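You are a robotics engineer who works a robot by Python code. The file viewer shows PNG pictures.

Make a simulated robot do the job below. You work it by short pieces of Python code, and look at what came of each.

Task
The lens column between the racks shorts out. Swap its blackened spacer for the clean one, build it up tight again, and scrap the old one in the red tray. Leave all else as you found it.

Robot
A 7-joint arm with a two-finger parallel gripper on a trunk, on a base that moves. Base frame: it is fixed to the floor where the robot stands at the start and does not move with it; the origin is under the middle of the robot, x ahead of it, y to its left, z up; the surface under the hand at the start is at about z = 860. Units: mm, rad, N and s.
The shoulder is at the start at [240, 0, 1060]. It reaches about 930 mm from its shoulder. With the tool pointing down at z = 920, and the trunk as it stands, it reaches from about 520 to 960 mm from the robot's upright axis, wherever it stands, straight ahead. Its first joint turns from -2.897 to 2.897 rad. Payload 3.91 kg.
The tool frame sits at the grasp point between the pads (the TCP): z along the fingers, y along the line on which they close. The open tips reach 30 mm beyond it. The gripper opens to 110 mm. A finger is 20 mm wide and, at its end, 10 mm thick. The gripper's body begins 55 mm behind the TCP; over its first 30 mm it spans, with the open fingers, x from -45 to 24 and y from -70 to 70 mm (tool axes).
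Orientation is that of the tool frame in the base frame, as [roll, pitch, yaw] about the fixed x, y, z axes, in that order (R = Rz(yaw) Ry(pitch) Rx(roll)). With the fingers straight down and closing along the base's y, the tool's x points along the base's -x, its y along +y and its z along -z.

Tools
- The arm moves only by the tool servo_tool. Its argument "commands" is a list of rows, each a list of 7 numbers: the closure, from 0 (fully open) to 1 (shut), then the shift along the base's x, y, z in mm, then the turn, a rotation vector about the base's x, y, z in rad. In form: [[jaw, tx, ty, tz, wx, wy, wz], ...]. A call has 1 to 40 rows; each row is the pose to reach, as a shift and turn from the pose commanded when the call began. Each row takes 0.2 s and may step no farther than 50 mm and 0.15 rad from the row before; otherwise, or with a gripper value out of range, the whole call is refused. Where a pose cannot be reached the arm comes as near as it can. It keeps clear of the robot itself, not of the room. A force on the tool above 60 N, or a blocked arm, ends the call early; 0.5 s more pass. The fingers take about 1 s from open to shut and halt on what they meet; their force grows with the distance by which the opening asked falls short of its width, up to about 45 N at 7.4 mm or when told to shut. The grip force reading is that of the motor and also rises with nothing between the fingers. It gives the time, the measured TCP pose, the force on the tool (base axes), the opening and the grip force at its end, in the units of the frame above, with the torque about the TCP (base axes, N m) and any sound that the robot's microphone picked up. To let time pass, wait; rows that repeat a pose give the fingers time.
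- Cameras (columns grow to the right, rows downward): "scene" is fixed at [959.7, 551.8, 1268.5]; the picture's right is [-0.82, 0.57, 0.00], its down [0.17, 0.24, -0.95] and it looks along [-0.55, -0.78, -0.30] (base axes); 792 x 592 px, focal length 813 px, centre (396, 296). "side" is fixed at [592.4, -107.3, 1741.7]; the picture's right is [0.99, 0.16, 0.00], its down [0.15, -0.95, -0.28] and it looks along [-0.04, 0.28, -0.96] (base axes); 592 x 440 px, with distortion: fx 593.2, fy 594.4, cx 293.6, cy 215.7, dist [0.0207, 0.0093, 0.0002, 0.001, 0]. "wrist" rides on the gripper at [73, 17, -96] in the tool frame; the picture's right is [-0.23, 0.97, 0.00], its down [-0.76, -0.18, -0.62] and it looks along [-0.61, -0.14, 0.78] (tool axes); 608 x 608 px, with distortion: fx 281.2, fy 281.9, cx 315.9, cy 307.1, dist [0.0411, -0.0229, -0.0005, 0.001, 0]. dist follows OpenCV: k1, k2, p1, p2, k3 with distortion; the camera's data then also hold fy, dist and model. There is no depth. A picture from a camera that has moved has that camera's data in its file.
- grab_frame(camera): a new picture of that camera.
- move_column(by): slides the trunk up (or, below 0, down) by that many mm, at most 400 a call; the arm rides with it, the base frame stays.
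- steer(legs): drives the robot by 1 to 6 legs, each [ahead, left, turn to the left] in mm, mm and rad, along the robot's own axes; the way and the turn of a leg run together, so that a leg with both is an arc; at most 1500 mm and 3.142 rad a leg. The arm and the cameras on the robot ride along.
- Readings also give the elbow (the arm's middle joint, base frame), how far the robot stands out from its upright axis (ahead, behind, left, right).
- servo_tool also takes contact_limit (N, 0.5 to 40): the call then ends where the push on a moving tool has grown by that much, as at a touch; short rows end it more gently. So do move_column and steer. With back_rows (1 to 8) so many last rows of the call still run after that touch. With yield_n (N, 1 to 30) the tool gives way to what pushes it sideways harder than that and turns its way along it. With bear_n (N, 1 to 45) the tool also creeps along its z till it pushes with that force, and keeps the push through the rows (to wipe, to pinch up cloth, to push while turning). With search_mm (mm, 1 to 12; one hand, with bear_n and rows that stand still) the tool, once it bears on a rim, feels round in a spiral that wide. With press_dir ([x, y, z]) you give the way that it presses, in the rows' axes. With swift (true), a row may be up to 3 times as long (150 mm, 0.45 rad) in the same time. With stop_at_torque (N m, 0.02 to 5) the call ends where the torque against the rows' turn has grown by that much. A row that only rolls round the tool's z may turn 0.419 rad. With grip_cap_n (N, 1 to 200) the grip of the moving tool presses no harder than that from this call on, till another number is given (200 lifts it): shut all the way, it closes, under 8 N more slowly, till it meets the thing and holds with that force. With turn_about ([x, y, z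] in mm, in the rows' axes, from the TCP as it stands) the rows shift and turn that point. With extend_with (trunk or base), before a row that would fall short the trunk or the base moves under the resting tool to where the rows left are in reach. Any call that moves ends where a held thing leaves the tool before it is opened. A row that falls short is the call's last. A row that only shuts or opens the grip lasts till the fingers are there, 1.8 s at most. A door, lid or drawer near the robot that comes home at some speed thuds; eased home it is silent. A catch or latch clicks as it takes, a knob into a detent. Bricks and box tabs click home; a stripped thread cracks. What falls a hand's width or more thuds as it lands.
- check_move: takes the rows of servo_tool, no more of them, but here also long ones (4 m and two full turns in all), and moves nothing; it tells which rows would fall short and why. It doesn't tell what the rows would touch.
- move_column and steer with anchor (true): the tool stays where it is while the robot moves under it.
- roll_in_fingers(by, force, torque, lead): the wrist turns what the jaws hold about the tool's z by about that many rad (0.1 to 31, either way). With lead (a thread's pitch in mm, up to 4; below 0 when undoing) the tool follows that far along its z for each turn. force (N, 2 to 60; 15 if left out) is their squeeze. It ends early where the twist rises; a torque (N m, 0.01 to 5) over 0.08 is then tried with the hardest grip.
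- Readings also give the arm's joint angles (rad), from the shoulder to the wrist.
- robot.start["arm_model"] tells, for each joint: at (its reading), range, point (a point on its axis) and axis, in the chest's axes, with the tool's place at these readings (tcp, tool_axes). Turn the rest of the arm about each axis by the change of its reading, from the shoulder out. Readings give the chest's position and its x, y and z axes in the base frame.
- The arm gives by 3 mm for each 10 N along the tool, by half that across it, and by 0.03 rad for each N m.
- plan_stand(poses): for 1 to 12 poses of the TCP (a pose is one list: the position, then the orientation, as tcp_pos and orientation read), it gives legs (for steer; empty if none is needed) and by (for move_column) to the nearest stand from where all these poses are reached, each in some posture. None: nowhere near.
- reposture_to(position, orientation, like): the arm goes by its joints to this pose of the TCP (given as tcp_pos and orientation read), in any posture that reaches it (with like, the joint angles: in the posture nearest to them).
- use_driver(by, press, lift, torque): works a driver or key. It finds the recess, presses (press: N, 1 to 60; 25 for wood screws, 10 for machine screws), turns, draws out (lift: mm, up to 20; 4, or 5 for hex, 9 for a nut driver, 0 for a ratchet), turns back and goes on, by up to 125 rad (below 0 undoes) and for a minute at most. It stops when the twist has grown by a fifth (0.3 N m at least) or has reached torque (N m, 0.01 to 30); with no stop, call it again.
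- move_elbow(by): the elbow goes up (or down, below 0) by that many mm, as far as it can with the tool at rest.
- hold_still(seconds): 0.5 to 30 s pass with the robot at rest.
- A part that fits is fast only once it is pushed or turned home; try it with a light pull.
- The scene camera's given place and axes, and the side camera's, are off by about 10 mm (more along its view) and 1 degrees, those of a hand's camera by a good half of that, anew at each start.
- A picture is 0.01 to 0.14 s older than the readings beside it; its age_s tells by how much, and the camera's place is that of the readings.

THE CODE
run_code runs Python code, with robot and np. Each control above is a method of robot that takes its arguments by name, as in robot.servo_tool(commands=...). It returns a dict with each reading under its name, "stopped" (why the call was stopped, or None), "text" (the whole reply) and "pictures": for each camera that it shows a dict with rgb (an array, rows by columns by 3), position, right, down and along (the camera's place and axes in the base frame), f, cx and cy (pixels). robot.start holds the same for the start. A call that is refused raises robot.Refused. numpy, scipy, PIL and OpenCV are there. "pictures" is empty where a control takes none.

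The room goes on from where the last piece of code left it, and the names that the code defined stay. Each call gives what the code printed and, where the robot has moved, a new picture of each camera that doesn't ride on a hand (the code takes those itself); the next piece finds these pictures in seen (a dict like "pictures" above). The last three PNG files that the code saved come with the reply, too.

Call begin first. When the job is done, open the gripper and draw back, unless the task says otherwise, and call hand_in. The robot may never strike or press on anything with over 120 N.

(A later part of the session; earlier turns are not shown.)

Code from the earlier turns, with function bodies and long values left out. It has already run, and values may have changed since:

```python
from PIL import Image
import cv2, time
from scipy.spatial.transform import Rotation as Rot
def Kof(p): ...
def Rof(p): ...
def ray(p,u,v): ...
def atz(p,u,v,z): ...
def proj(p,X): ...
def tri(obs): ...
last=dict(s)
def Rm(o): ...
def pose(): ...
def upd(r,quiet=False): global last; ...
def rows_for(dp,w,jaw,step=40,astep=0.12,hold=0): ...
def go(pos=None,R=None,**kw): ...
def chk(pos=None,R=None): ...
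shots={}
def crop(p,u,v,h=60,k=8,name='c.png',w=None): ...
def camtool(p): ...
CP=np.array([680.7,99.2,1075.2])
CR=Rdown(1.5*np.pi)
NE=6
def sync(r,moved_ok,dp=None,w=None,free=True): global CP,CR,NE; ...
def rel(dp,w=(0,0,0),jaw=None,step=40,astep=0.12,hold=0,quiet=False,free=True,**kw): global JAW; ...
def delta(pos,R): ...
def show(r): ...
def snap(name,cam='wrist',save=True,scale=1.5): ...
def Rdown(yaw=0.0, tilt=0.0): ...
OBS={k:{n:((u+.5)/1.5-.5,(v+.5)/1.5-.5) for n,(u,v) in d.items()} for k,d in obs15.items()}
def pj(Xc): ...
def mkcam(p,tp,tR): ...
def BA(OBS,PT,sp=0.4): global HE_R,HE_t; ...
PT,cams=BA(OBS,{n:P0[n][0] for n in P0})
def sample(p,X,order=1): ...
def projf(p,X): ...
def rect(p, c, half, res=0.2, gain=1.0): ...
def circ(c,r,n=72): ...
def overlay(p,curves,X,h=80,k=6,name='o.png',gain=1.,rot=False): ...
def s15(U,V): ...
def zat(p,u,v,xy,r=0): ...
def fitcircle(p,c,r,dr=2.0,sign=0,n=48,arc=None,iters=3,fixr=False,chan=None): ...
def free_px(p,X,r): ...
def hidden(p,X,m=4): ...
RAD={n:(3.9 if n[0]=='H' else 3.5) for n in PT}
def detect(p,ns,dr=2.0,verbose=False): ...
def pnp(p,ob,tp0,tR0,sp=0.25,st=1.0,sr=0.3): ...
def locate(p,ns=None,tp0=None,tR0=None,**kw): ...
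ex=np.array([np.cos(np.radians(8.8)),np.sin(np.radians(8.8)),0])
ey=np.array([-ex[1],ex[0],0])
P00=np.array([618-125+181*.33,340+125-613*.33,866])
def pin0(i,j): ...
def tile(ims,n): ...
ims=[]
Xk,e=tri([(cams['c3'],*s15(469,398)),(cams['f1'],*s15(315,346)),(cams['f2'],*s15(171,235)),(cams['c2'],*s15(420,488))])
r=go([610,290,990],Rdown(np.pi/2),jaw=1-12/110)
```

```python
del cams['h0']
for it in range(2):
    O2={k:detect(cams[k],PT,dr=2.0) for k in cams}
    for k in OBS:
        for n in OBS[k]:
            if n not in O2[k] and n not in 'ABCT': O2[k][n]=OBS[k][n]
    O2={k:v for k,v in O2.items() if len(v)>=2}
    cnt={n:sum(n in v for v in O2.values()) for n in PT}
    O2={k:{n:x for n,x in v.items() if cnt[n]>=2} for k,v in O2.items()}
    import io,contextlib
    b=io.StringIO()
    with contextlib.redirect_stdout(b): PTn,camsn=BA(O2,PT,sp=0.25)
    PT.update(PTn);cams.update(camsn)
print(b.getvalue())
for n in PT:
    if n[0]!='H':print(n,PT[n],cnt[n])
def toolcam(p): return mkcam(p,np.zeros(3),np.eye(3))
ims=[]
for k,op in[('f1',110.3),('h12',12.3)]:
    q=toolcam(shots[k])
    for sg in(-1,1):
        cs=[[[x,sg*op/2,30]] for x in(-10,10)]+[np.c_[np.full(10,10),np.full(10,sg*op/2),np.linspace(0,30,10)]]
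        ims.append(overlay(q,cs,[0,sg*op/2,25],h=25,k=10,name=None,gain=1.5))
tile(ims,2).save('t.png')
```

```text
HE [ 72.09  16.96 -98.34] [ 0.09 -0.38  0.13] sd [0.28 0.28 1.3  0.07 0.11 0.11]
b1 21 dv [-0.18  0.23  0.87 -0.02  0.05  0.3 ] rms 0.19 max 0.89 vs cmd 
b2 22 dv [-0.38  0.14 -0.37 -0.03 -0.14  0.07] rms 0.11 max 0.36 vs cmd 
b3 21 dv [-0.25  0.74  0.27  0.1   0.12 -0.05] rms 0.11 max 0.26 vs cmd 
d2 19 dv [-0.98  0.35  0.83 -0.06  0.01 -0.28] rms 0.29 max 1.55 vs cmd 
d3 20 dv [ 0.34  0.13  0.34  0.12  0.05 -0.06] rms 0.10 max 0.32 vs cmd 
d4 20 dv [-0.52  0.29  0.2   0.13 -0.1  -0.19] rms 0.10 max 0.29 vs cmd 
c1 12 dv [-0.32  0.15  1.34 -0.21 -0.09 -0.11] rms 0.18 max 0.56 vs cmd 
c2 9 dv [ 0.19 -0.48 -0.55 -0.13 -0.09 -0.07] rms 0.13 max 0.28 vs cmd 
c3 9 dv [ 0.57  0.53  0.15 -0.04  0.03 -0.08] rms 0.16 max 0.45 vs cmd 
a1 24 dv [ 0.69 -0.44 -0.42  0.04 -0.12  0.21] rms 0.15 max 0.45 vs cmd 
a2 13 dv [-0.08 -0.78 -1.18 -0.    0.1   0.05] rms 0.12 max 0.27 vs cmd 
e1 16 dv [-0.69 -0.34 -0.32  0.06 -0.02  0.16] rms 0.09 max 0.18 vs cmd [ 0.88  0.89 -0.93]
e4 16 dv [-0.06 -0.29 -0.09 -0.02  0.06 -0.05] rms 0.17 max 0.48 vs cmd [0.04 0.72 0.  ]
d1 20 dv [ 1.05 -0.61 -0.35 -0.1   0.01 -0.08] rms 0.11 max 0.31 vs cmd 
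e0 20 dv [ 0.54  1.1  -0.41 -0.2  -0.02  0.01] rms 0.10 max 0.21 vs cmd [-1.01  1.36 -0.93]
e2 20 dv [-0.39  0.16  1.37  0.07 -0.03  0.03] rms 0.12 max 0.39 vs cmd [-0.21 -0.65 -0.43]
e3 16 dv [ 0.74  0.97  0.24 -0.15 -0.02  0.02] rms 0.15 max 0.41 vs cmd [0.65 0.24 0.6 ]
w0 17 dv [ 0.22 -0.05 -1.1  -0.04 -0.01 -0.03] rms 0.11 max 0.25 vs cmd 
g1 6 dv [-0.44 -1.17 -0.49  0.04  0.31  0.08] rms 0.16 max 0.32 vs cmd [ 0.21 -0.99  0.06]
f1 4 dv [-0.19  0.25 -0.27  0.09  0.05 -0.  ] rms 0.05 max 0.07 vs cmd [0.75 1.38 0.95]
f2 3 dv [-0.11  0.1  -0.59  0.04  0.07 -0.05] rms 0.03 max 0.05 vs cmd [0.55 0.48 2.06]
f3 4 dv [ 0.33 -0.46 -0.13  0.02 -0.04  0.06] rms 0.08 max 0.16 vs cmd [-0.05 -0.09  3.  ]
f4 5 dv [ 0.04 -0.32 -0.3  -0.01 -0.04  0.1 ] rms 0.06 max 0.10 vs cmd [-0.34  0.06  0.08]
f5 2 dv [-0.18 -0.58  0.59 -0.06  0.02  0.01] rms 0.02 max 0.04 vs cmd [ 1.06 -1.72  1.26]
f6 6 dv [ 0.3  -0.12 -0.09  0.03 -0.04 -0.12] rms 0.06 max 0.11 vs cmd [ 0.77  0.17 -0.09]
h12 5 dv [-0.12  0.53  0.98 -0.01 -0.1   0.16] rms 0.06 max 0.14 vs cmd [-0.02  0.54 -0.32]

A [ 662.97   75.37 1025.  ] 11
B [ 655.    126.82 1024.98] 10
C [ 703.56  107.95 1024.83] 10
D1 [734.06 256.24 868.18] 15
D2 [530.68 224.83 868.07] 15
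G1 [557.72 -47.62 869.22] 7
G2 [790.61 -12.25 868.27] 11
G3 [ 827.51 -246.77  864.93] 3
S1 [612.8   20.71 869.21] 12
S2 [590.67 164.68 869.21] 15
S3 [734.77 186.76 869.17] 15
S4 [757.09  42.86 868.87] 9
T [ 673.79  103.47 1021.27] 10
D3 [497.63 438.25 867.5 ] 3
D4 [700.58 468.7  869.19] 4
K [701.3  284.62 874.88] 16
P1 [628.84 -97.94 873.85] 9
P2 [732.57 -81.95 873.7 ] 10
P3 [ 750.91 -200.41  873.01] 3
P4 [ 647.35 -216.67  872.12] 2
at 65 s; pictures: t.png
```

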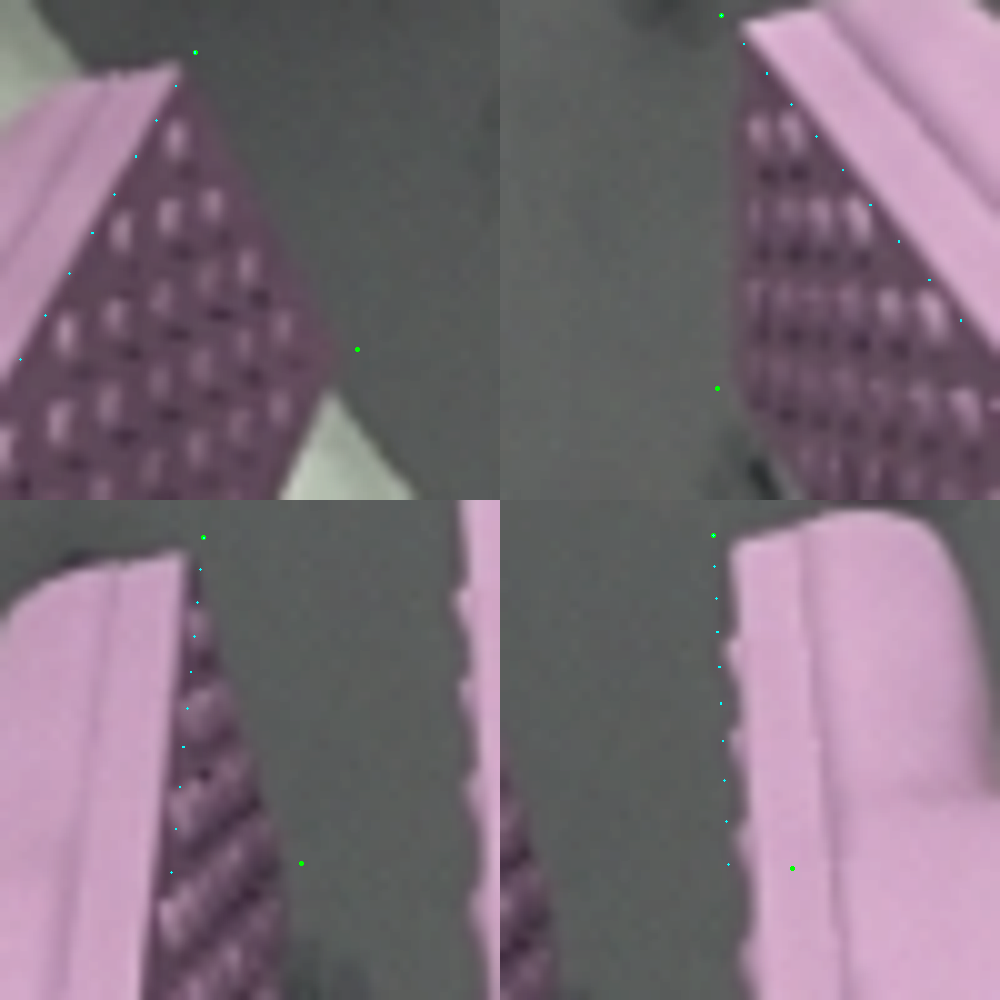

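```python
PT['G3'][2]=868.5
LM=[n for n in PT if n not in ('A','B','C','T','G3','P4')]
CC=np.mean([PT['H%d'%i] for i in range(16)],0);print('centre',CC)
ANG={'C':np.radians(8.8),'B':np.radians(128.8),'A':np.radians(248.8)}
ROD={n:CC[:2]+30*np.array([np.cos(a),np.sin(a)]) for n,a in ANG.items()};print(ROD)
def yawof(R): return np.arctan2(-R[1,0],-R[0,0])%(2*np.pi)
def vis(name='v',save=False,ns=None,quiet=False,setcp=True):
    global CP,CR,NE
    p=snap(name,save=save);q=locate(p,ns or LM);cams[name]=q
    if not quiet: print('vis n=%d rms %.2f'%(q['n'],q['rms']),'tp',q['tp'],'d',q['tp']-CP,'dR(mrad)',Rot.from_matrix(q['tR']@CR.T).as_rotvec()*1000,'sd',q.get('sd',np.zeros(6))[:3])
    if q['n']>=3 and setcp: CP=q['tp'].copy();CR=q['tR'].copy();NE=40
    return q
def fine(pos,R,tol=0.2,n=4,name='v',**kw):
    for i in range(n):
        go(pos,R,quiet=True,hold=1,**kw);q=vis(name,quiet=True)
        dp,w=delta(pos,R)
        if np.abs(dp[:2]).max()<tol and abs(dp[2])<2*tol and np.abs(w).max()<0.004: break
    print('fine it',i,'n',q['n'],'rms %.2f'%q['rms'],'err',-dp,'mrad',-w*1000,'read-vis',np.array(last['tcp_pos'])-CP,'j7',last['joint angles'][6]);return q
def travel(xy,yaw,z=1090,**kw):
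    if CP[2]<z-1: go([CP[0],CP[1],z],None,quiet=True,**kw)
    y0=yawof(CR);n=int(np.ceil(abs(yaw-y0)/2.9)) or 1;p0=CP.copy()
    for i in range(1,n+1):
        go(p0+(np.array([xy[0],xy[1],z])-p0)*i/n,Rdown(y0+(yaw-y0)*i/n),quiet=True,**kw)
YAW={'C':np.radians(188.8),'B':np.radians(128.8),'A':np.radians(68.8)}
t0=time.time();c0=last['clock']
travel(ROD['C'],YAW['C'])
q=fine([*ROD['C'],1062],Rdown(YAW['C']))
print(time.time()-t0,last['clock']-c0)
r=rel([0,0,-10],step=0.5,contact_limit=2);print(r['text'])
q=vis('v',save=True)
r=upd(robot.hold_still(seconds=0.6))
```

```text
centre [673.78 103.49 918.18]
{'C': array([703.43, 108.08]), 'B': array([654.98, 126.87]), 'A': array([662.93,  75.52])}
fine it 3 n 19 rms 0.17 err [0.34 0.57 0.45] mrad [ 0.5   3.13 -3.38] read-vis [-0.37  0.46  1.15] j7 -0.773
17.267812252044678 6.700000000000003
cmd [ 703.8  108.7 1054.6] pos [703.8, 108.7, 1054.6] ori [-3.141, 0.0, 0.15] F [0.5, 0.2, 1.0] T [-0.01, 0.0, 0.02] open 0.0 gf 35.3 stop stopped in row 18: the force on the tool changed by as much as was asked; the commanded pose now lies on the row's line, as far along as the tool got t 75.3
clock: 75.3
tcp_pos: [703.8, 108.7, 1054.6]
orientation: [-3.141, 0.0, 0.15]
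contact_force: [0.5, 0.2, 1.0]
ft_torque: [-0.01, 0.0, 0.02]
opening: 0.0
gripper_force: 35.3
joint angles: [-1.178, 1.967, 1.354, 1.733, 1.14, 1.707, -0.777]
elbow: [398.4, 293.2, 1197.0]
joints allow a turn about the tool's z of: [3.84, -1.047]
trunk travel left (down, up): [-567.0, 116.0]
robot x, y, heading: [1.1, -0.9, -0.001]
stands out: [805.0, 340.0, 366.0, 340.0]
chest position: [139.5, -1.0, 1051.9]
chest axes: [[1.0, 0.0, 0.0], [0.0, 1.0, 0.0], [0.0, 0.0, 1.0]]
stopped in row 18: the force on the tool changed by as much as was asked; the commanded pose now lies on the row's line, as far along as the tool got
vis n=19 rms 0.17 tp [ 703.62  108.65 1055.18] d [-0.18 -0.05  0.58] dR(mrad) [0.6  3.31 0.34] sd [0.2  0.16 0.14]
cmd [ 703.62  108.65 1055.18] pos [703.8, 108.7, 1054.6] ori [-3.141, 0.0, 0.15] F [-0.1, 0.2, 0.5] T [0.06, -0.01, 0.0] open 0.0 gf 35.2 stop None t 75.9
at 76 s; pictures: scene, side, v.png
```

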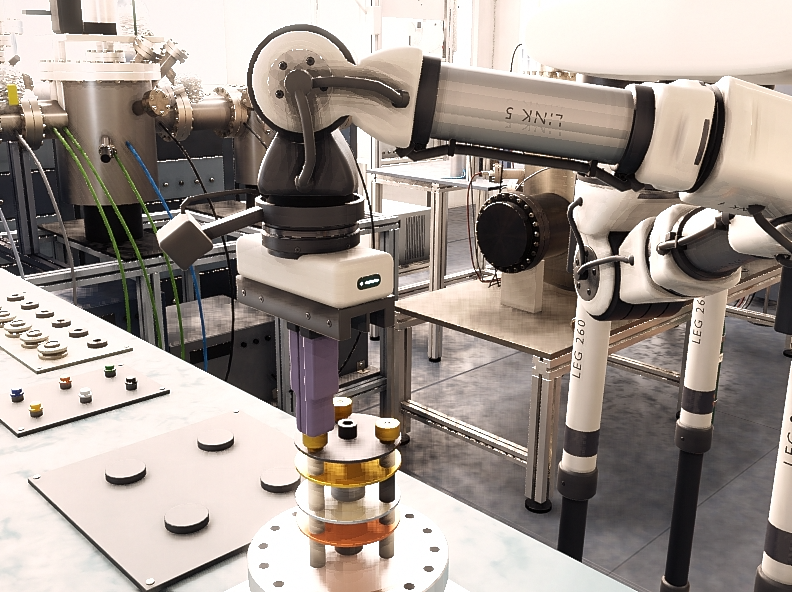

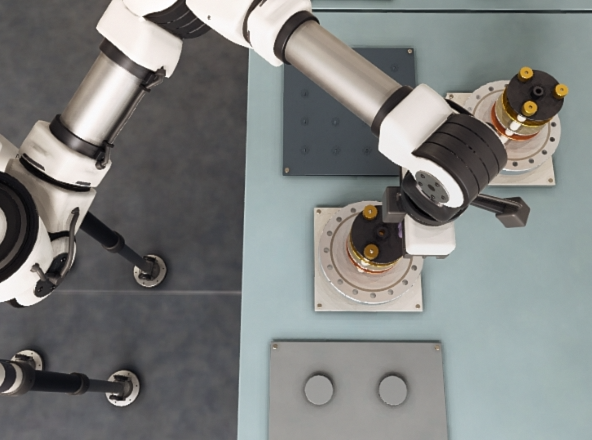

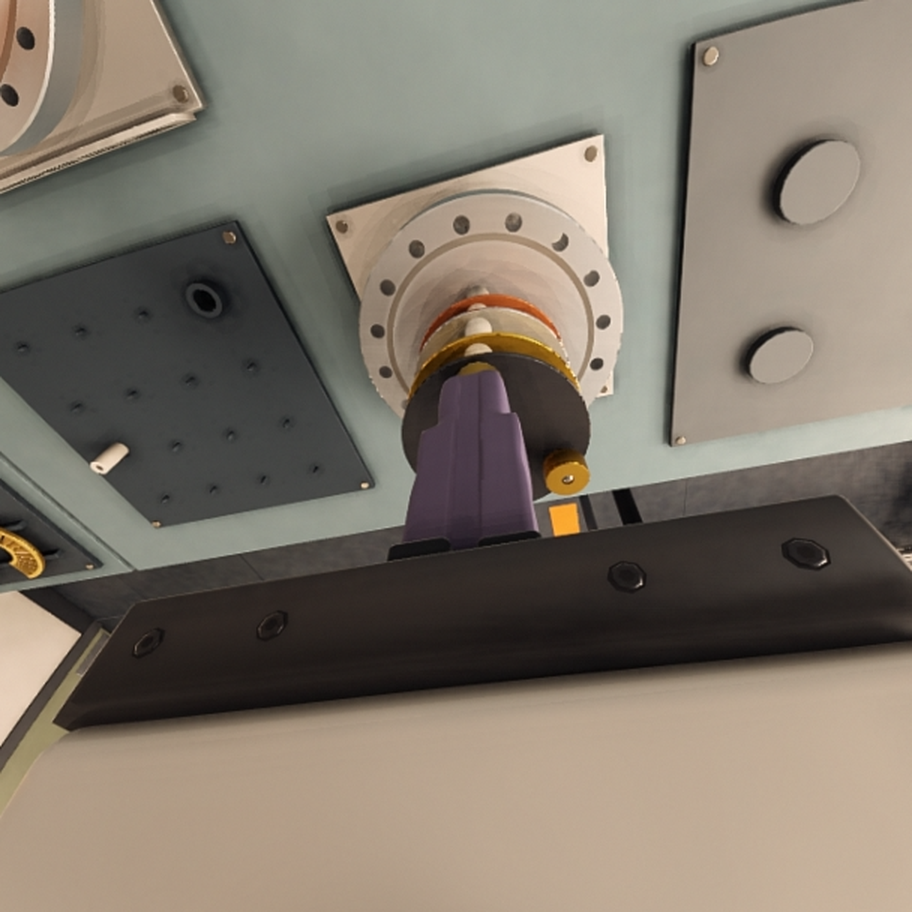

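```python
rel([0,0,6],quiet=True,jaw=1-26/110,hold=3)
prev=None
for d in [(0,0,0),(0,0,0),(.3,0,0),(.3,0,0),(.3,0,0),(-.3,0,0),(-.3,0,0),(0,.3,0),(0,.3,0),(0,-.3,0),(0,-.3,0),(0,-.3,0),(0,0,-.5),(0,0,-.5)]:
    rel(d,quiet=True,hold=1);p=snap('v',save=False);q=locate(p,LM,tp0=CP,tR0=CR,st=3,sr=1.)
    print(d,q['n'],'%.2f'%q['rms'],q['tp'],q['tp']-CP,Rot.from_matrix(q['tR']@CR.T).as_rotvec()*1000,np.array(last['tcp_pos'])-CP)
```

```text
(0, 0, 0) 19 0.17 [ 703.63  108.78 1060.76] [ 0.02  0.13 -0.42] [-0.31  0.01  0.23] [ 0.18 -0.15 -0.18]
(0, 0, 0) 18 0.13 [ 703.56  108.77 1060.73] [-0.06  0.12 -0.45] [-0.15 -0.39  0.41] [ 0.18 -0.15 -0.28]
(0.3, 0, 0) 19 0.18 [ 703.66  108.8  1060.73] [-0.26  0.15 -0.45] [-0.41  0.26  0.15] [-0.22 -0.15 -0.18]
(0.3, 0, 0) 19 0.18 [ 703.64  108.79 1060.76] [-0.57  0.14 -0.42] [-0.27  0.13  0.08] [-0.52 -0.15 -0.18]
(0.3, 0, 0) 19 0.20 [ 704.38  108.29 1060.46] [-0.13 -0.35 -0.72] [-1.1  -0.13 -0.05] [-0.52  0.35 -0.78]
(-0.3, 0, 0) 19 0.17 [ 703.6   108.93 1060.73] [-0.62  0.29 -0.45] [-0.25 -0.2   0.38] [ 0.68  1.15 -1.08]
(-0.3, 0, 0) 18 0.17 [ 703.82  108.76 1061.72] [-0.09  0.11  0.54] [0.   1.01 0.02] [-1.42  0.35  0.42]
(0, 0.3, 0) 19 0.17 [ 703.61  108.75 1060.85] [-0.31 -0.19 -0.33] [-0.13  0.16 -0.16] [-1.42  0.25 -1.48]
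(0, 0.3, 0) 18 0.15 [ 704.26  109.64 1060.81] [ 0.34  0.39 -0.37] [-0.03  0.55 -0.12] [-0.22  0.95 -1.18]
(0, -0.3, 0) 18 0.15 [ 703.84  108.67 1060.75] [-0.08 -0.27 -0.43] [ 0.54  1.41 -0.33] [-1.12  0.35 -0.38]
(0, -0.3, 0) 18 0.11 [ 703.52  108.83 1060.7 ] [-0.4   0.18 -0.48] [-0.1  -0.45  0.53] [-1.12  0.75 -0.28]
(0, -0.3, 0) 19 0.17 [ 703.59  108.85 1060.73] [-0.33  0.51 -0.45] [-0.24 -0.07  0.33] [-1.12  1.05 -0.28]
(0, 0, -0.5) 19 0.17 [ 703.61  108.86 1060.69] [-0.31  0.51  0.01] [-0.33  0.12  0.3 ] [-1.12  1.05  0.12]
(0, 0, -0.5) 19 0.19 [ 703.4   109.   1059.55] [-0.51  0.66 -0.63] [-1.02 -0.99 -0.16] [-0.32  0.85 -0.48]
at 84 s; pictures: scene, side
```

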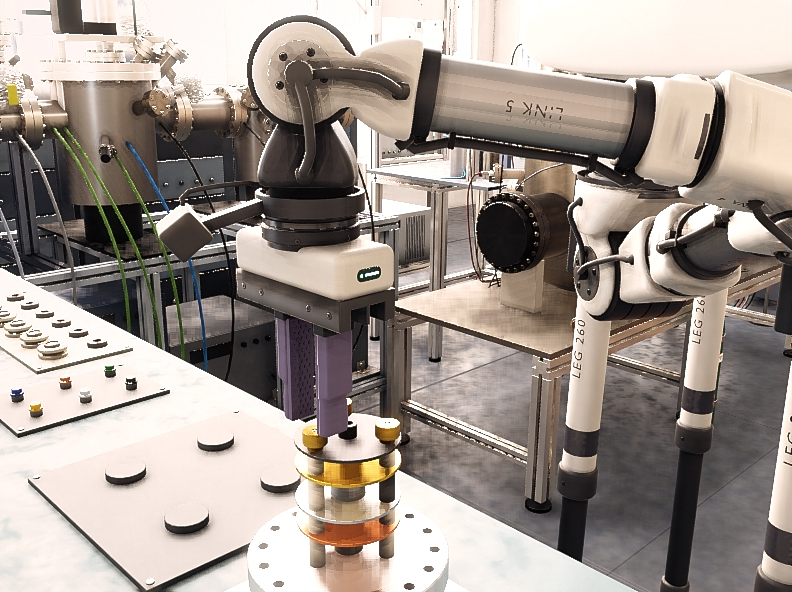

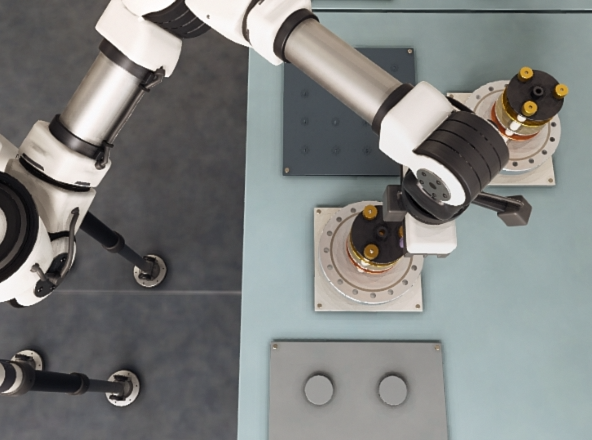

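```python
def vis(name='v',save=False,ns=None,quiet=False,gain=1.0):
    global CP,CR,NE
    p=snap(name,save=save);q=locate(p,ns or LM,st=1.5,sr=0.4);cams[name]=q
    if not quiet: print('vis n=%d rms %.2f'%(q['n'],q['rms']),'tp',q['tp'],'d',q['tp']-CP,'dR(mrad)',Rot.from_matrix(q['tR']@CR.T).as_rotvec()*1000)
    if q['n']>=3 and gain:
        CP=CP+gain*(q['tp']-CP);CR=Rot.from_rotvec(gain*Rot.from_matrix(q['tR']@CR.T).as_rotvec()).as_matrix()@CR;NE=40
    return q
def fine(pos,R,tol=0.35,n=5,name='v',**kw):
    pos=np.array(pos,float)
    for i in range(n):
        go(pos,R,quiet=True,hold=1,**kw);q=vis(name,quiet=True,gain=0.8 if i==0 else 0.5)
        dp=q['tp']-pos;w=Rot.from_matrix(q['tR']@R.T).as_rotvec()
        if np.linalg.norm(dp[:2])<tol and abs(dp[2])<0.7 and np.abs(w).max()<0.005: break
    print('fine it',i,'n',q['n'],'rms %.2f'%q['rms'],'err',dp,'mrad',w*1000,'j7',last['joint angles'][6]);return q
fine([*ROD['C'],1058],Rdown(YAW['C']))
go([*ROD['C'],1045.5],None,step=3,contact_limit=5);vis(gain=0.5)
rel([0,0,0],jaw=1,hold=2,grip_cap_n=40)
vis('nC',save=True,gain=0)
for i in range(10):
    r=rel([0,0,0],[0,0,0.04],hold=2,quiet=True,free=False);print(i,r['orientation'][2],r['ft_torque'],r['contact_force'],r['opening'],r['stopped'])
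```

```text
fine it 2 n 19 rms 0.18 err [-0.04 -0.22  0.14] mrad [ 0.33  3.98 -2.74] j7 -0.778
cmd [ 703.43  108.08 1045.5 ] pos [703.4, 107.7, 1044.8] ori [-3.14, 0.0, 0.152] F [-0.6, 0.1, 0.3] T [0.0, -0.03, 0.03] open 25.8 gf 0.1 stop None t 87.3
vis n=18 rms 0.17 tp [ 703.42  107.54 1044.9 ] d [-0.01 -0.54 -0.6 ] dR(mrad) [ 1.11  0.87 -1.78]
cmd [ 703.42  107.81 1045.2 ] pos [703.4, 108.0, 1044.8] ori [-3.14, 0.0, 0.152] F [-0.2, -0.1, 0.5] T [0.01, -0.01, -0.01] open 16.6 gf 40.2 stop None t 88.7
vis n=18 rms 0.16 tp [ 703.39  107.8  1044.99] d [-0.04 -0.   -0.21] dR(mrad) [ 1.23  0.31 -0.51]
0 0.193 [0.0, 0.02, -0.03] [0.6, -0.1, 0.1] 16.6 None
1 0.235 [0.02, 0.01, -0.05] [-0.4, -3.1, 0.3] 16.6 None
2 0.274 [0.05, -0.03, -0.1] [-1.2, -2.0, -0.1] 16.6 None
3 0.31 [0.01, -0.01, -0.03] [-1.3, -0.9, -0.2] 16.6 None
4 0.356 [-0.02, 0.03, -0.02] [-0.1, 0.6, 0.0] 16.6 None
5 0.396 [0.02, -0.02, -0.06] [0.4, -0.1, 0.1] 16.6 None
6 0.432 [-0.03, 0.04, -0.01] [0.9, -0.1, 0.2] 16.6 None
7 0.473 [-0.01, -0.03, 0.01] [0.5, 0.4, 0.1] 16.6 None
8 0.515 [-0.05, -0.03, -0.06] [-0.5, 0.6, 0.5] 16.6 None
9 0.55 [-0.07, -0.07, -0.04] [-2.5, 2.2, -0.6] 16.6 None
at 96 s; pictures: scene, side, nC.png
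```

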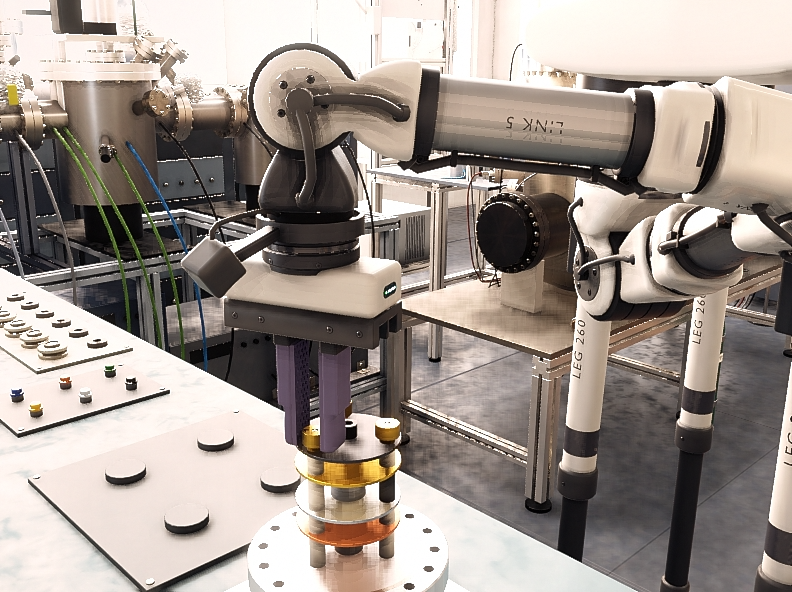

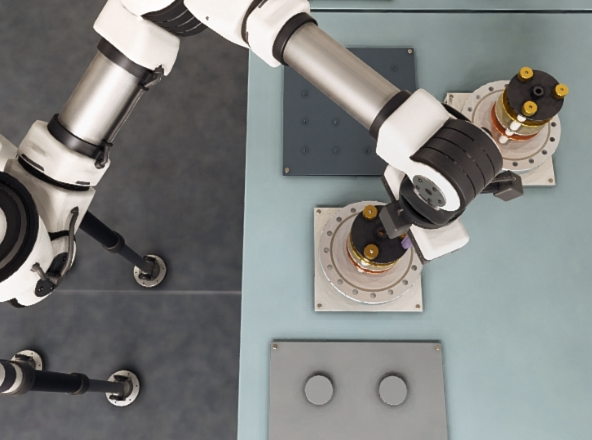

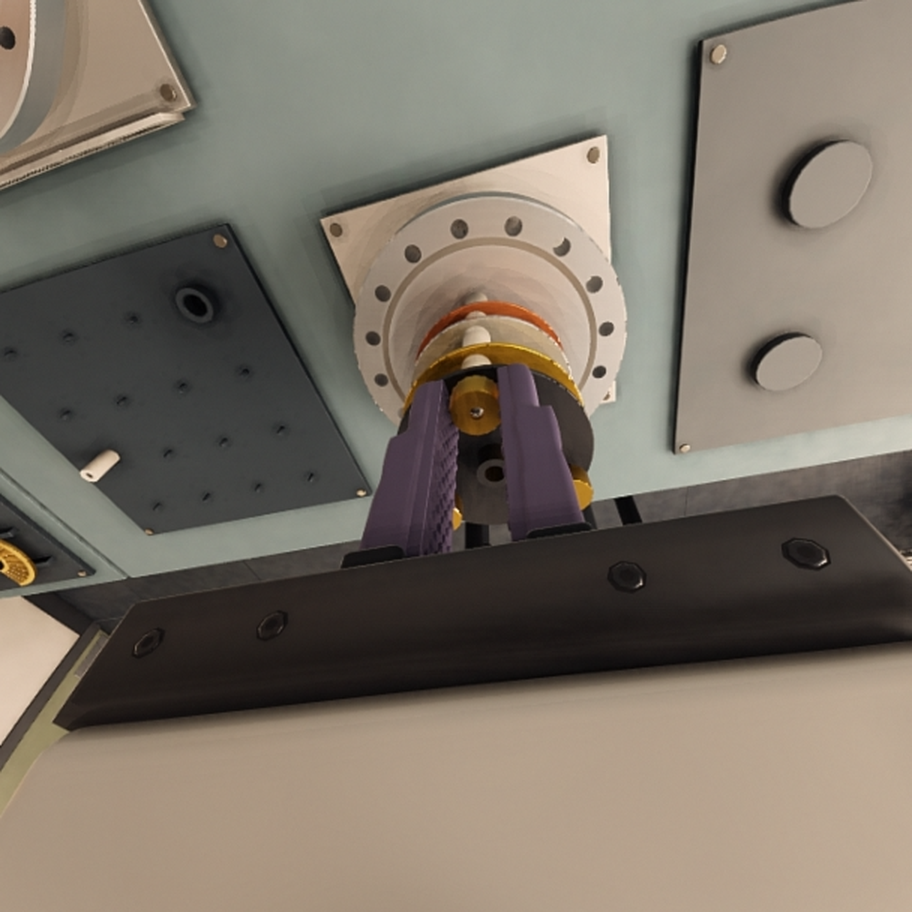

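```python
def nutz(q,n,z0):
    best=None
    for z in np.arange(z0-3,z0+14,1.0):
        f=fitcircle(q,[*ROD[n],z],8.6,dr=1.5,iters=2)
        if f is None or abs(f[1]-8.6)>0.5: continue
        o=q['position'];d=f[0]-o;t=((ROD[n]-o[:2])@d[:2])/(d[:2]@d[:2]);X=o+t*d
        if best is None or f[2]>best[0]: best=(f[2],X,f[1])
    return best
r=rel([0,0,0.15],[0,0,1.2],hold=1,grip_cap_n=20,free=False)
rel([0,0,0],jaw=1-25/110,hold=2,quiet=True)
go([*ROD['C'],1060],None,quiet=True)
fine([*ROD['C'],1058],Rdown(YAW['C']))
print(nutz(cams['v'],'C',1025))
go([*ROD['C'],1052.2],None,quiet=True,step=3);vis(gain=0.5)
t0=time.time()
r=robot.roll_in_fingers(by=-12.6,force=15,lead=-0.7);upd(r,True);print(r['text'],time.time()-t0)
sync(r,False);q=vis('v',save=True);print(nutz(q,'C',1025))
```

```text
cmd [ 703.42  107.81 1045.35] pos [703.4, 108.0, 1044.9] ori [3.14, 0.001, 1.753] F [-1.8, -2.1, 0.1] T [-0.09, 0.07, -0.01] open 16.9 gf 19.3 stop None t 98.1
fine it 4 n 18 rms 0.19 err [ 0.52  0.48 -0.23] mrad [-1.66  1.18  0.88] j7 -0.827
(np.float64(0.8541666666666666), array([ 703.42,  107.97, 1025.97]), np.float64(8.227143814114276))
vis n=19 rms 0.18 tp [ 704.04  108.63 1052.75] d [0.61 0.56 0.55] dR(mrad) [-1.24  0.46  1.19]
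clock: 166.6
tcp_pos: [704.0, 107.3, 1053.6]
orientation: [3.141, -0.008, 0.184]
contact_force: [0.5, -0.4, 0.1]
mean force: [-0.05, 0.02, 0.22]
ft_torque: [-0.03, -0.01, 0.01]
opening: 27.9
gripper_force: 0.1
joint angles: [-1.15, 1.854, 1.264, 1.74, 1.236, 1.808, -0.86]
elbow: [409.9, 301.7, 1161.6]
trunk travel left (down, up): [-566.0, 117.0]
robot x, y, heading: [1.1, -0.9, -0.001]
stands out: [804.0, 340.0, 370.0, 340.0]
chest position: [138.6, -0.1, 1050.4]
chest axes: [[1.0, 0.0, 0.0], [0.0, 1.0, 0.0], [0.0, 0.0, 1.0]]
fingers rolled: -12.601
strokes: 6 64.57563829421997
vis n=18 rms 0.14 tp [ 703.32  107.89 1053.69] d [-0.68  0.59  0.09] dR(mrad) [1.1  2.7  0.41]
(np.float64(0.9583333333333334), array([ 703.43,  108.04, 1027.07]), np.float64(8.238033563661586))
at 167 s; pictures: scene, side, v.png
```

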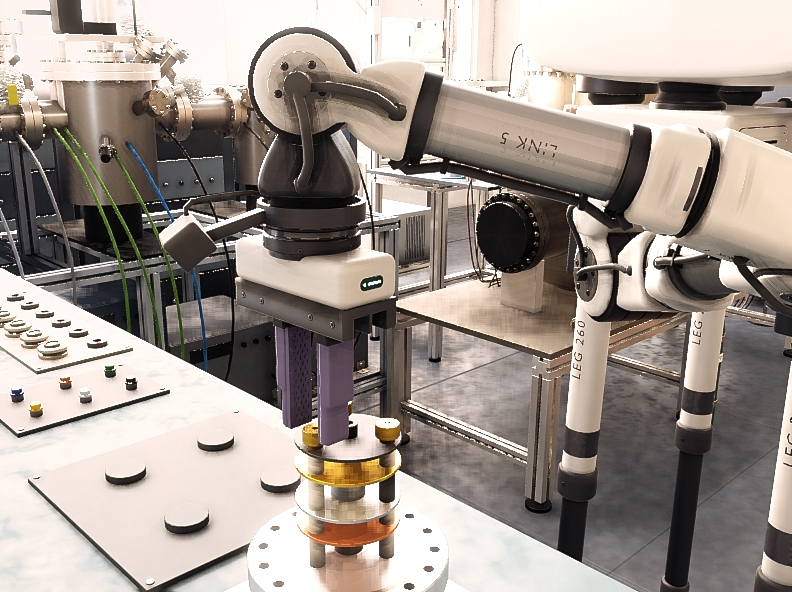

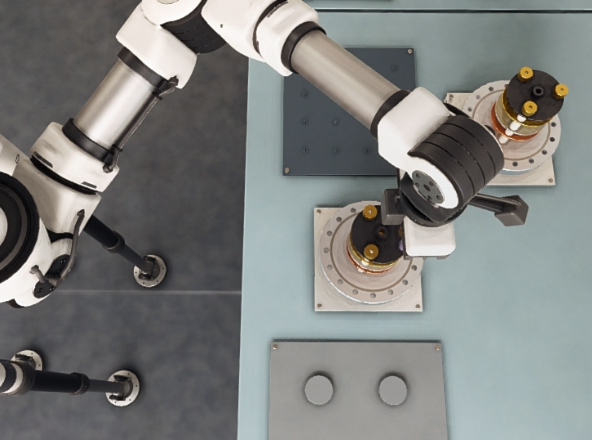

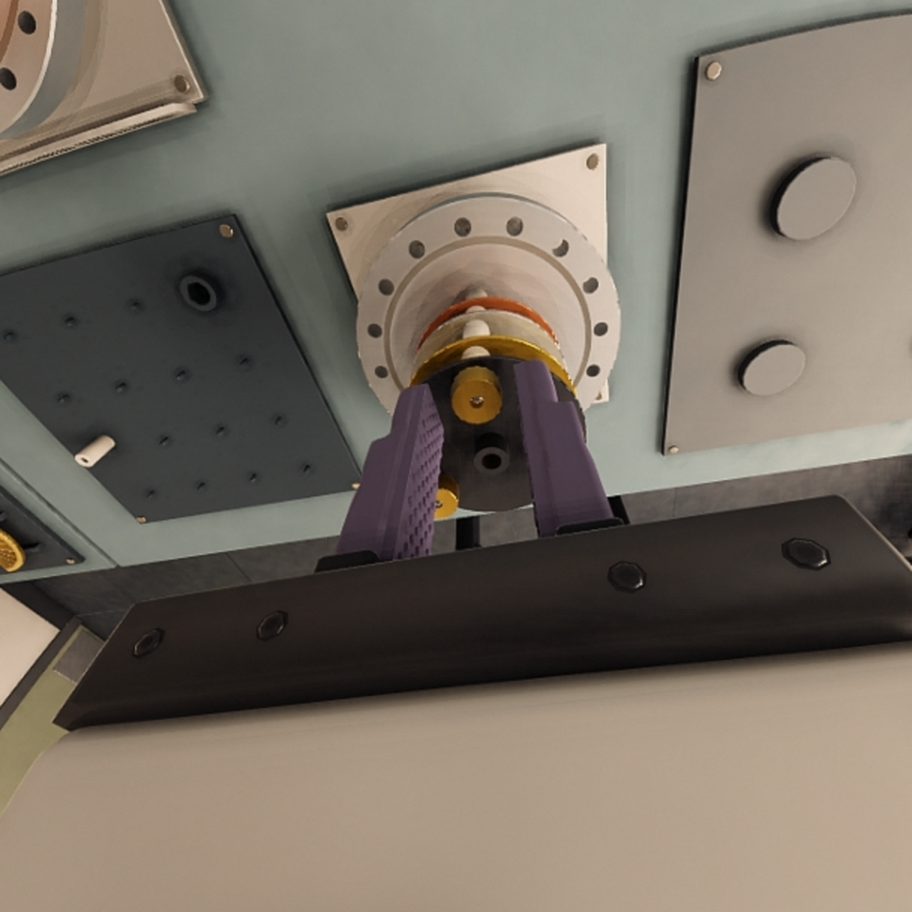

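```python
def roll(by,force=15,**kw):
    t0=time.time()
    r=robot.roll_in_fingers(by=by,force=force,**kw);upd(r,True);sync(r,False)
    skip=('clock','tcp_pos','orientation','contact_force','ft_torque','joint','elbow','trunk','robot x','stands','chest')
    print([l for l in r['text'].split('\n') if not l.startswith(skip)],r['tcp_pos'],r['ft_torque'],'wall %.0f'%(time.time()-t0));return r
go([*ROD['C'],1052.2],Rdown(YAW['C']),quiet=True,step=3,hold=1);vis(gain=0.5)
r=roll(-31,lead=-0.7)
q=vis('v',save=True);print(nutz(q,'C',1027))
```

```text
vis n=18 rms 0.21 tp [ 703.52  108.18 1052.16] d [ 0.09  0.1  -0.04] dR(mrad) [-2.39 -2.49 -1.55]
['opening: 16.8', 'gripper_force: 12.2', 'fingers rolled: -14.312', 'strokes: 6', 'stopped: it has come off its thread and is still held'] [703.0, 108.7, 1057.4] [0.04, 0.0, -0.03] wall 41
vis n=14 rms 0.13 tp [ 703.11  108.21 1057.88] d [ 0.11 -0.49  0.48] dR(mrad) [-0.53  0.45  0.01]
(np.float64(0.75), array([ 703.55,  108.09, 1033.16]), np.float64(8.277201259227423))
at 226 s; pictures: scene, side, v.png
```

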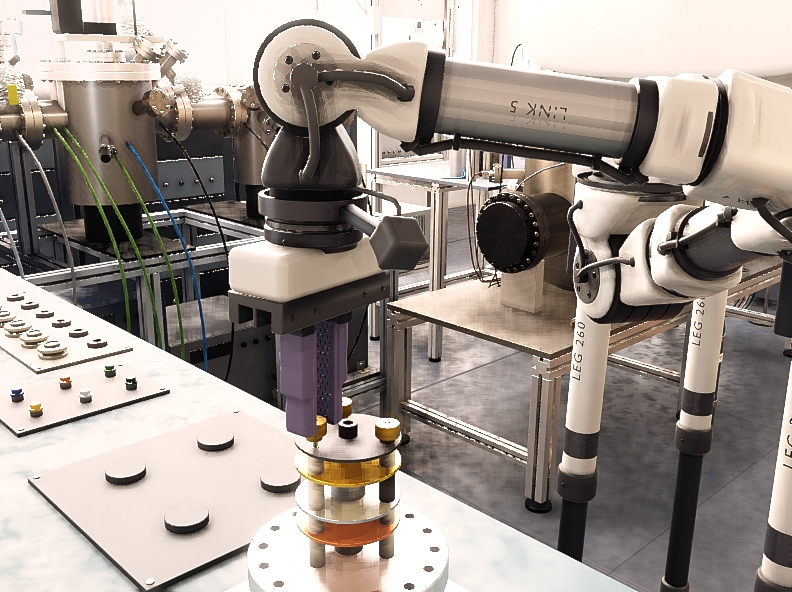

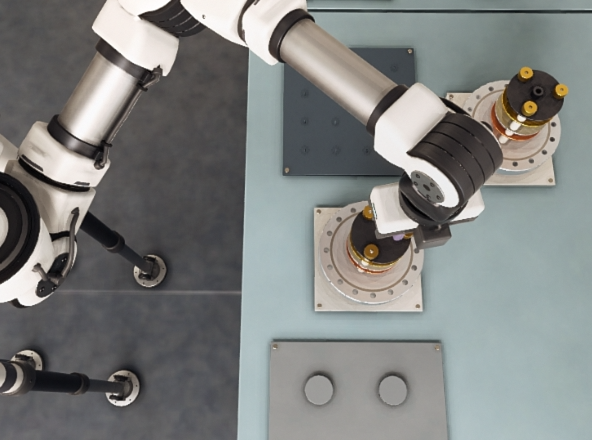

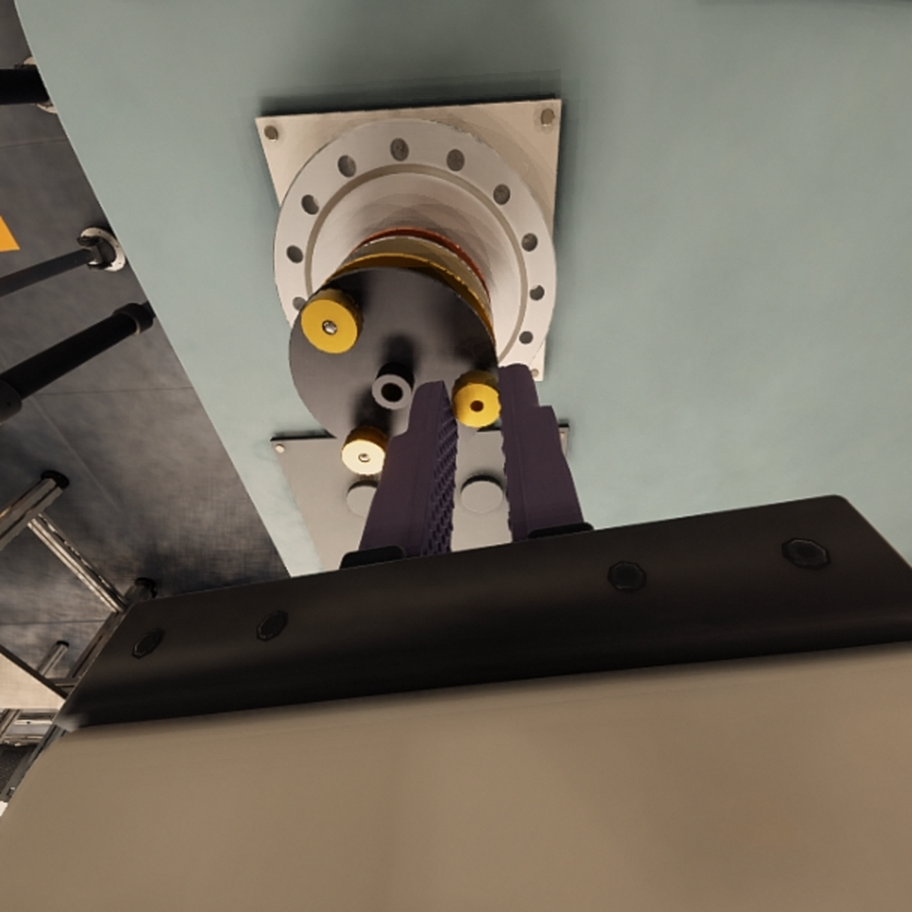

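```python
JAW=1.0
r=rel([0,0,18],step=2,grip_cap_n=20,hold=1)
q=vis('v',save=False)
def pin0(i,j): return np.r_[PT['K'][:2],866.5]+50.5*((i-3)*ex+j*ey)
def pinmodel(X): return [circ(X,1.6,12),[X+[0,0,8]]]
ims=[];TV=[('f2',(0,0)),('f2',(1,0)),('f2',(2,0)),('f2',(0,1)),('f2',(1,1)),('f5',(0,0)),('f5',(1,0)),('f5',(1,1)),('c3',(1,0)),('c3',(1,1)),('c2',(0,0)),('c2',(1,0)),('f6',(0,1)),('f6',(1,1)),('f6',(1,0)),('f5',(0,1))]
for k,ij in TV:
    X=pin0(*ij);ims.append(overlay(cams[k],pinmodel(X),X,h=12,k=12,name=None,gain=2.5))
tile(ims,4).save('t.png')
p=snap('sc','scene',save=False);crop(p,335,430,h=45,k=10,name='c.png')
```

```text
cmd [ 703.11  108.21 1075.88] pos [702.0, 108.2, 1076.3] ori [3.124, 0.004, 1.914] F [-0.5, 0.8, 0.0] T [0.0, 0.02, -0.02] open 16.7 gf 17.6 stop None t 228.5
vis n=13 rms 0.08 tp [ 703.24  108.2  1076.37] d [ 0.13 -0.01  0.49] dR(mrad) [ 1.62  0.42 -0.13]
at 229 s; pictures: scene, side, t.png, c.png
```

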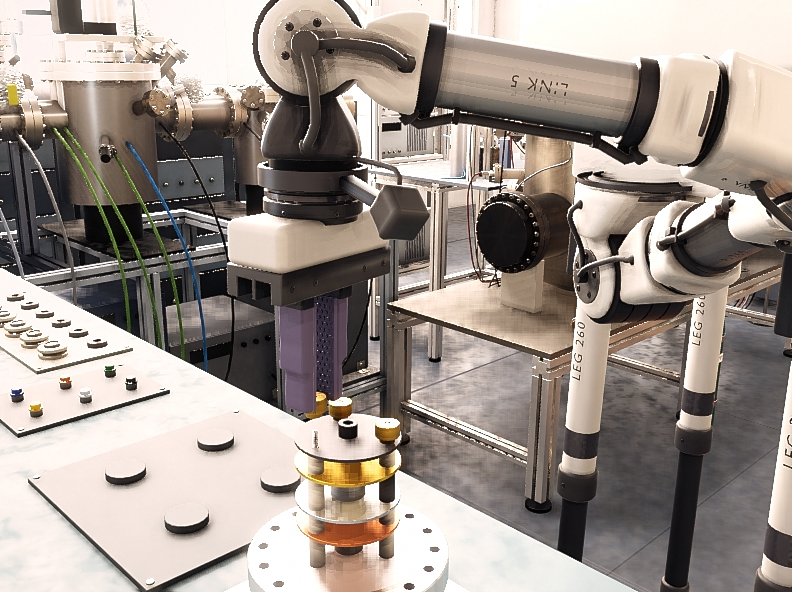

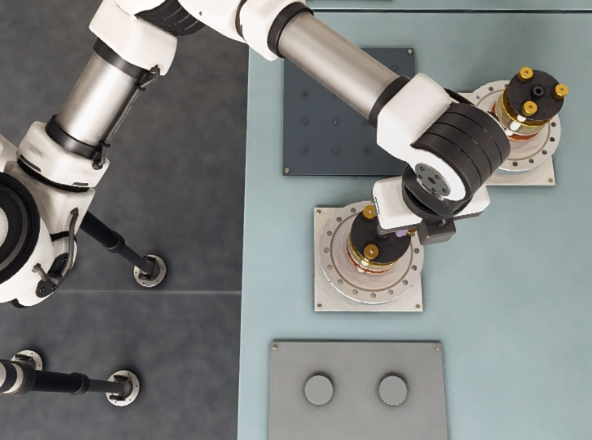

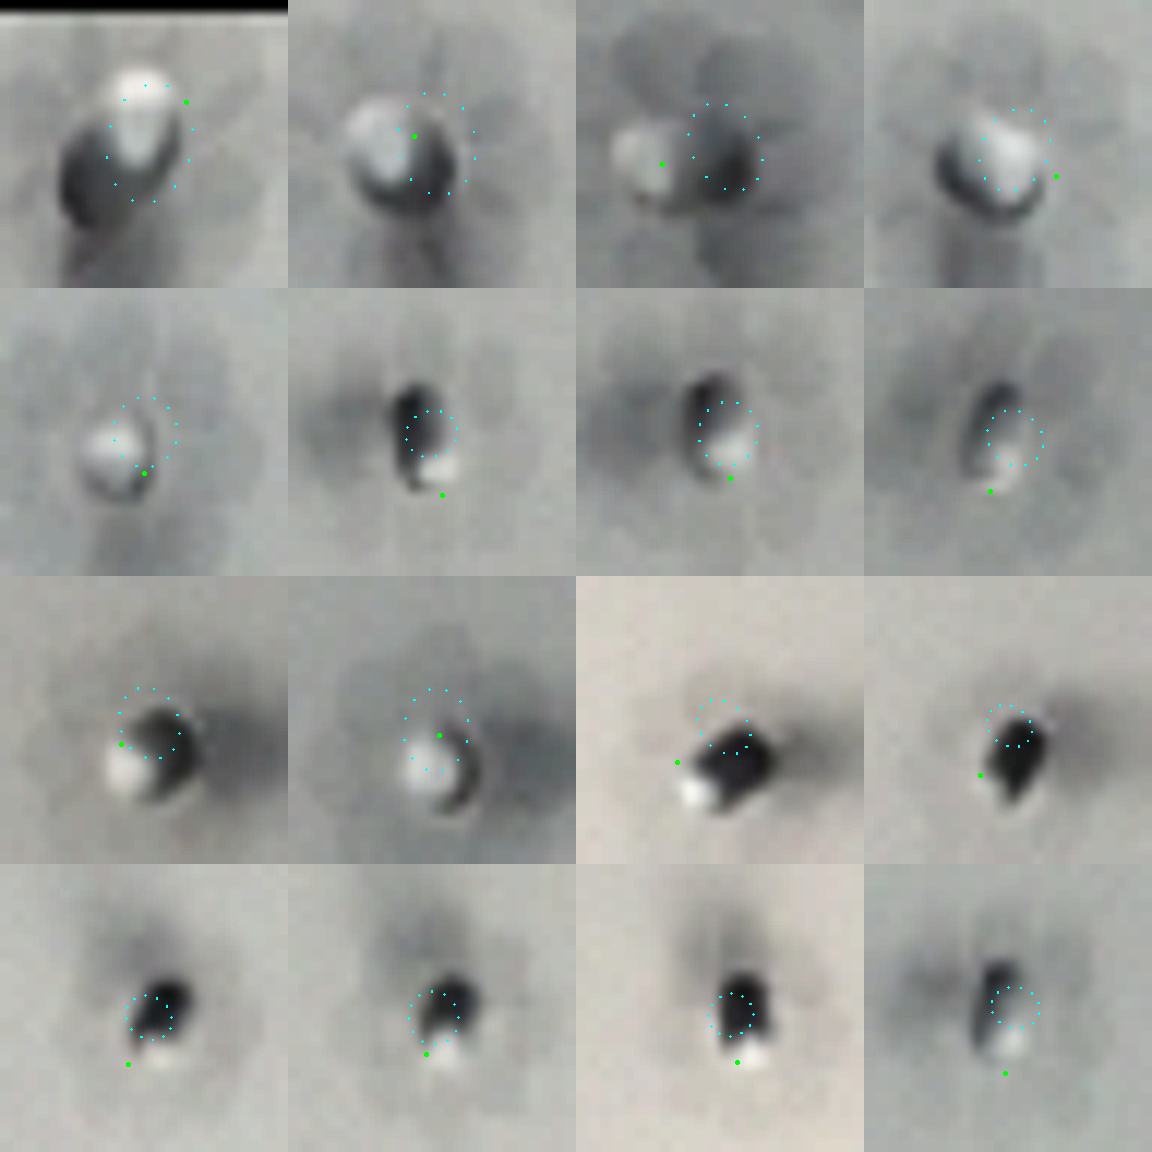

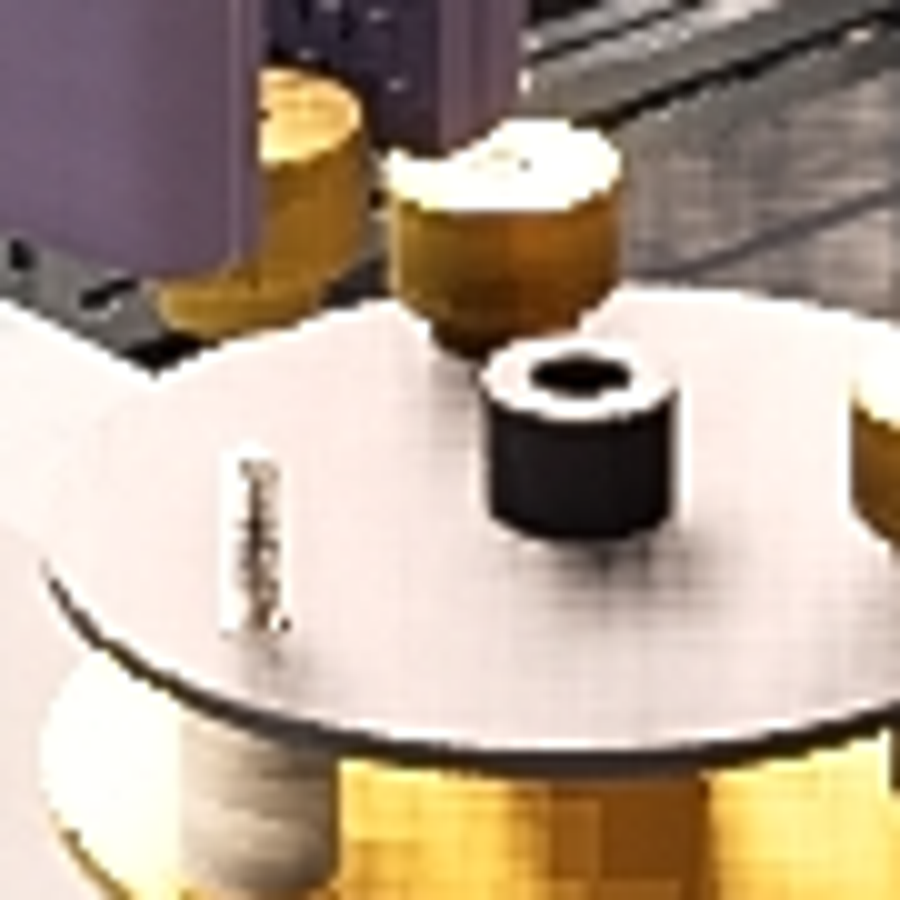

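```python
meas=[('f2',(0,0),(103,175)),('f2',(1,0),(122,165)),('f2',(2,0),(142,160)),('f2',(0,1),(113,170)),('f2',(1,1),(118,160)),('f5',(0,0),(130,120)),('f5',(1,0),(136,114)),('f5',(1,1),(133,118)),('c3',(1,0),(168,168)),('c3',(1,1),(160,190)),('c2',(0,0),(172,179)),('c2',(1,0),(156,165)),('f6',(1,0),(166,134)),('f6',(1,1),(165,138)),('f6',(0,1),(168,135))]
A_=[];b_=[]
for k,ij,(x,y) in meas:
    u,v=np.round(projf(cams[k],pin0(*ij))[0]);X=atz(cams[k],u-12+(x+.5)/12-.5,v-12+(y+.5)/12-.5,866.5)
    print(k,ij,X,X-pin0(*ij));A_+=[[1,0,*( (ij[0]*ex+ij[1]*ey)[:1])],[0,1,*((ij[0]*ex+ij[1]*ey)[1:2])]];b_+=list(X[:2])
so=np.linalg.lstsq(np.array(A_),np.array(b_),rcond=None)[0];print(so,(np.array(A_)@so-b_).std())
def pin(i,j): return np.r_[so[:2],866.5]+so[2]*(i*ex+j*ey)
print(pin(3,0),PT['K'])
# nut in the tool frame
def inhand(p,z0,r,dr=1.5,sign=0,zs=None,c0=(0,0)):
    # camera in a frame with z up (tool frame turned over): x->x, y->-y, z->-z
    q=mkcam(p,np.zeros(3),np.diag([1.,-1,-1]));f=fitcircle(q,[c0[0],-c0[1],-z0],r,dr=dr,sign=sign)
    return None if f is None else (f[0]*[1,-1,-1],f[1],f[2])
for z in(24,24.7,25.4): print(z,inhand(shots['v'],z,8.4),inhand(shots['v'],z,2.2,dr=1.2))
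q=toolcam(shots['v']);overlay(q,[circ([0,0,24.7],8.4),circ([0,0,24.7],2.2,16)],[0,0,27],h=35,k=12,gain=1.3)
```

```text
f2 (0, 0) [553.39 261.87 866.5 ] [1.81 0.43 0.  ]
f2 (1, 0) [602.77 269.53 866.5 ] [1.28 0.36 0.  ]
f2 (2, 0) [651.97 277.23 866.5 ] [0.57 0.34 0.  ]
f2 (0, 1) [545.59 311.7  866.5 ] [1.73 0.36 0.  ]
f2 (1, 1) [595.27 319.44 866.5 ] [1.5  0.37 0.  ]
f5 (0, 0) [553.55 261.98 866.5 ] [1.97 0.55 0.  ]
f5 (1, 0) [603.24 269.67 866.5 ] [1.75 0.5  0.  ]
f5 (1, 1) [595.74 319.4  866.5 ] [1.98 0.33 0.  ]
c3 (1, 0) [602.58 269.78 866.5 ] [1.09 0.61 0.  ]
c3 (1, 1) [595.27 319.34 866.5 ] [1.51 0.27 0.  ]
c2 (0, 0) [553.43 262.07 866.5 ] [1.84 0.63 0.  ]
c2 (1, 0) [602.73 269.41 866.5 ] [1.24 0.24 0.  ]
f6 (1, 0) [602.77 269.87 866.5 ] [1.28 0.71 0.  ]
f6 (1, 1) [595.37 319.22 866.5 ] [1.61 0.15 0.  ]
f6 (0, 1) [545.87 311.72 866.5 ] [2.02 0.38 0.  ]
[553.4  262.06  50.1 ] 0.1985453821857397
[701.92 285.05 866.5 ] [701.3  284.62 874.88]
24 (array([ 0.35, -0.08, 24.  ]), np.float64(8.35685821177236), np.float64(0.7291666666666666)) (array([ 0.35,  0.13, 24.  ]), np.float64(2.152817431303299), np.float64(1.0))
24.7 (array([-0.06, -0.16, 24.7 ]), np.float64(8.404032944019008), np.float64(0.7291666666666666)) (array([-0.06,  0.03, 24.7 ]), np.float64(2.1638767242827073), np.float64(1.0))
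25.4 (array([-0.48, -0.25, 25.4 ]), np.float64(8.444329811836603), np.float64(0.7291666666666666)) (array([-0.47, -0.06, 25.4 ]), np.float64(2.1759234929630535), np.float64(1.0))
at 229 s; pictures: o.png
```

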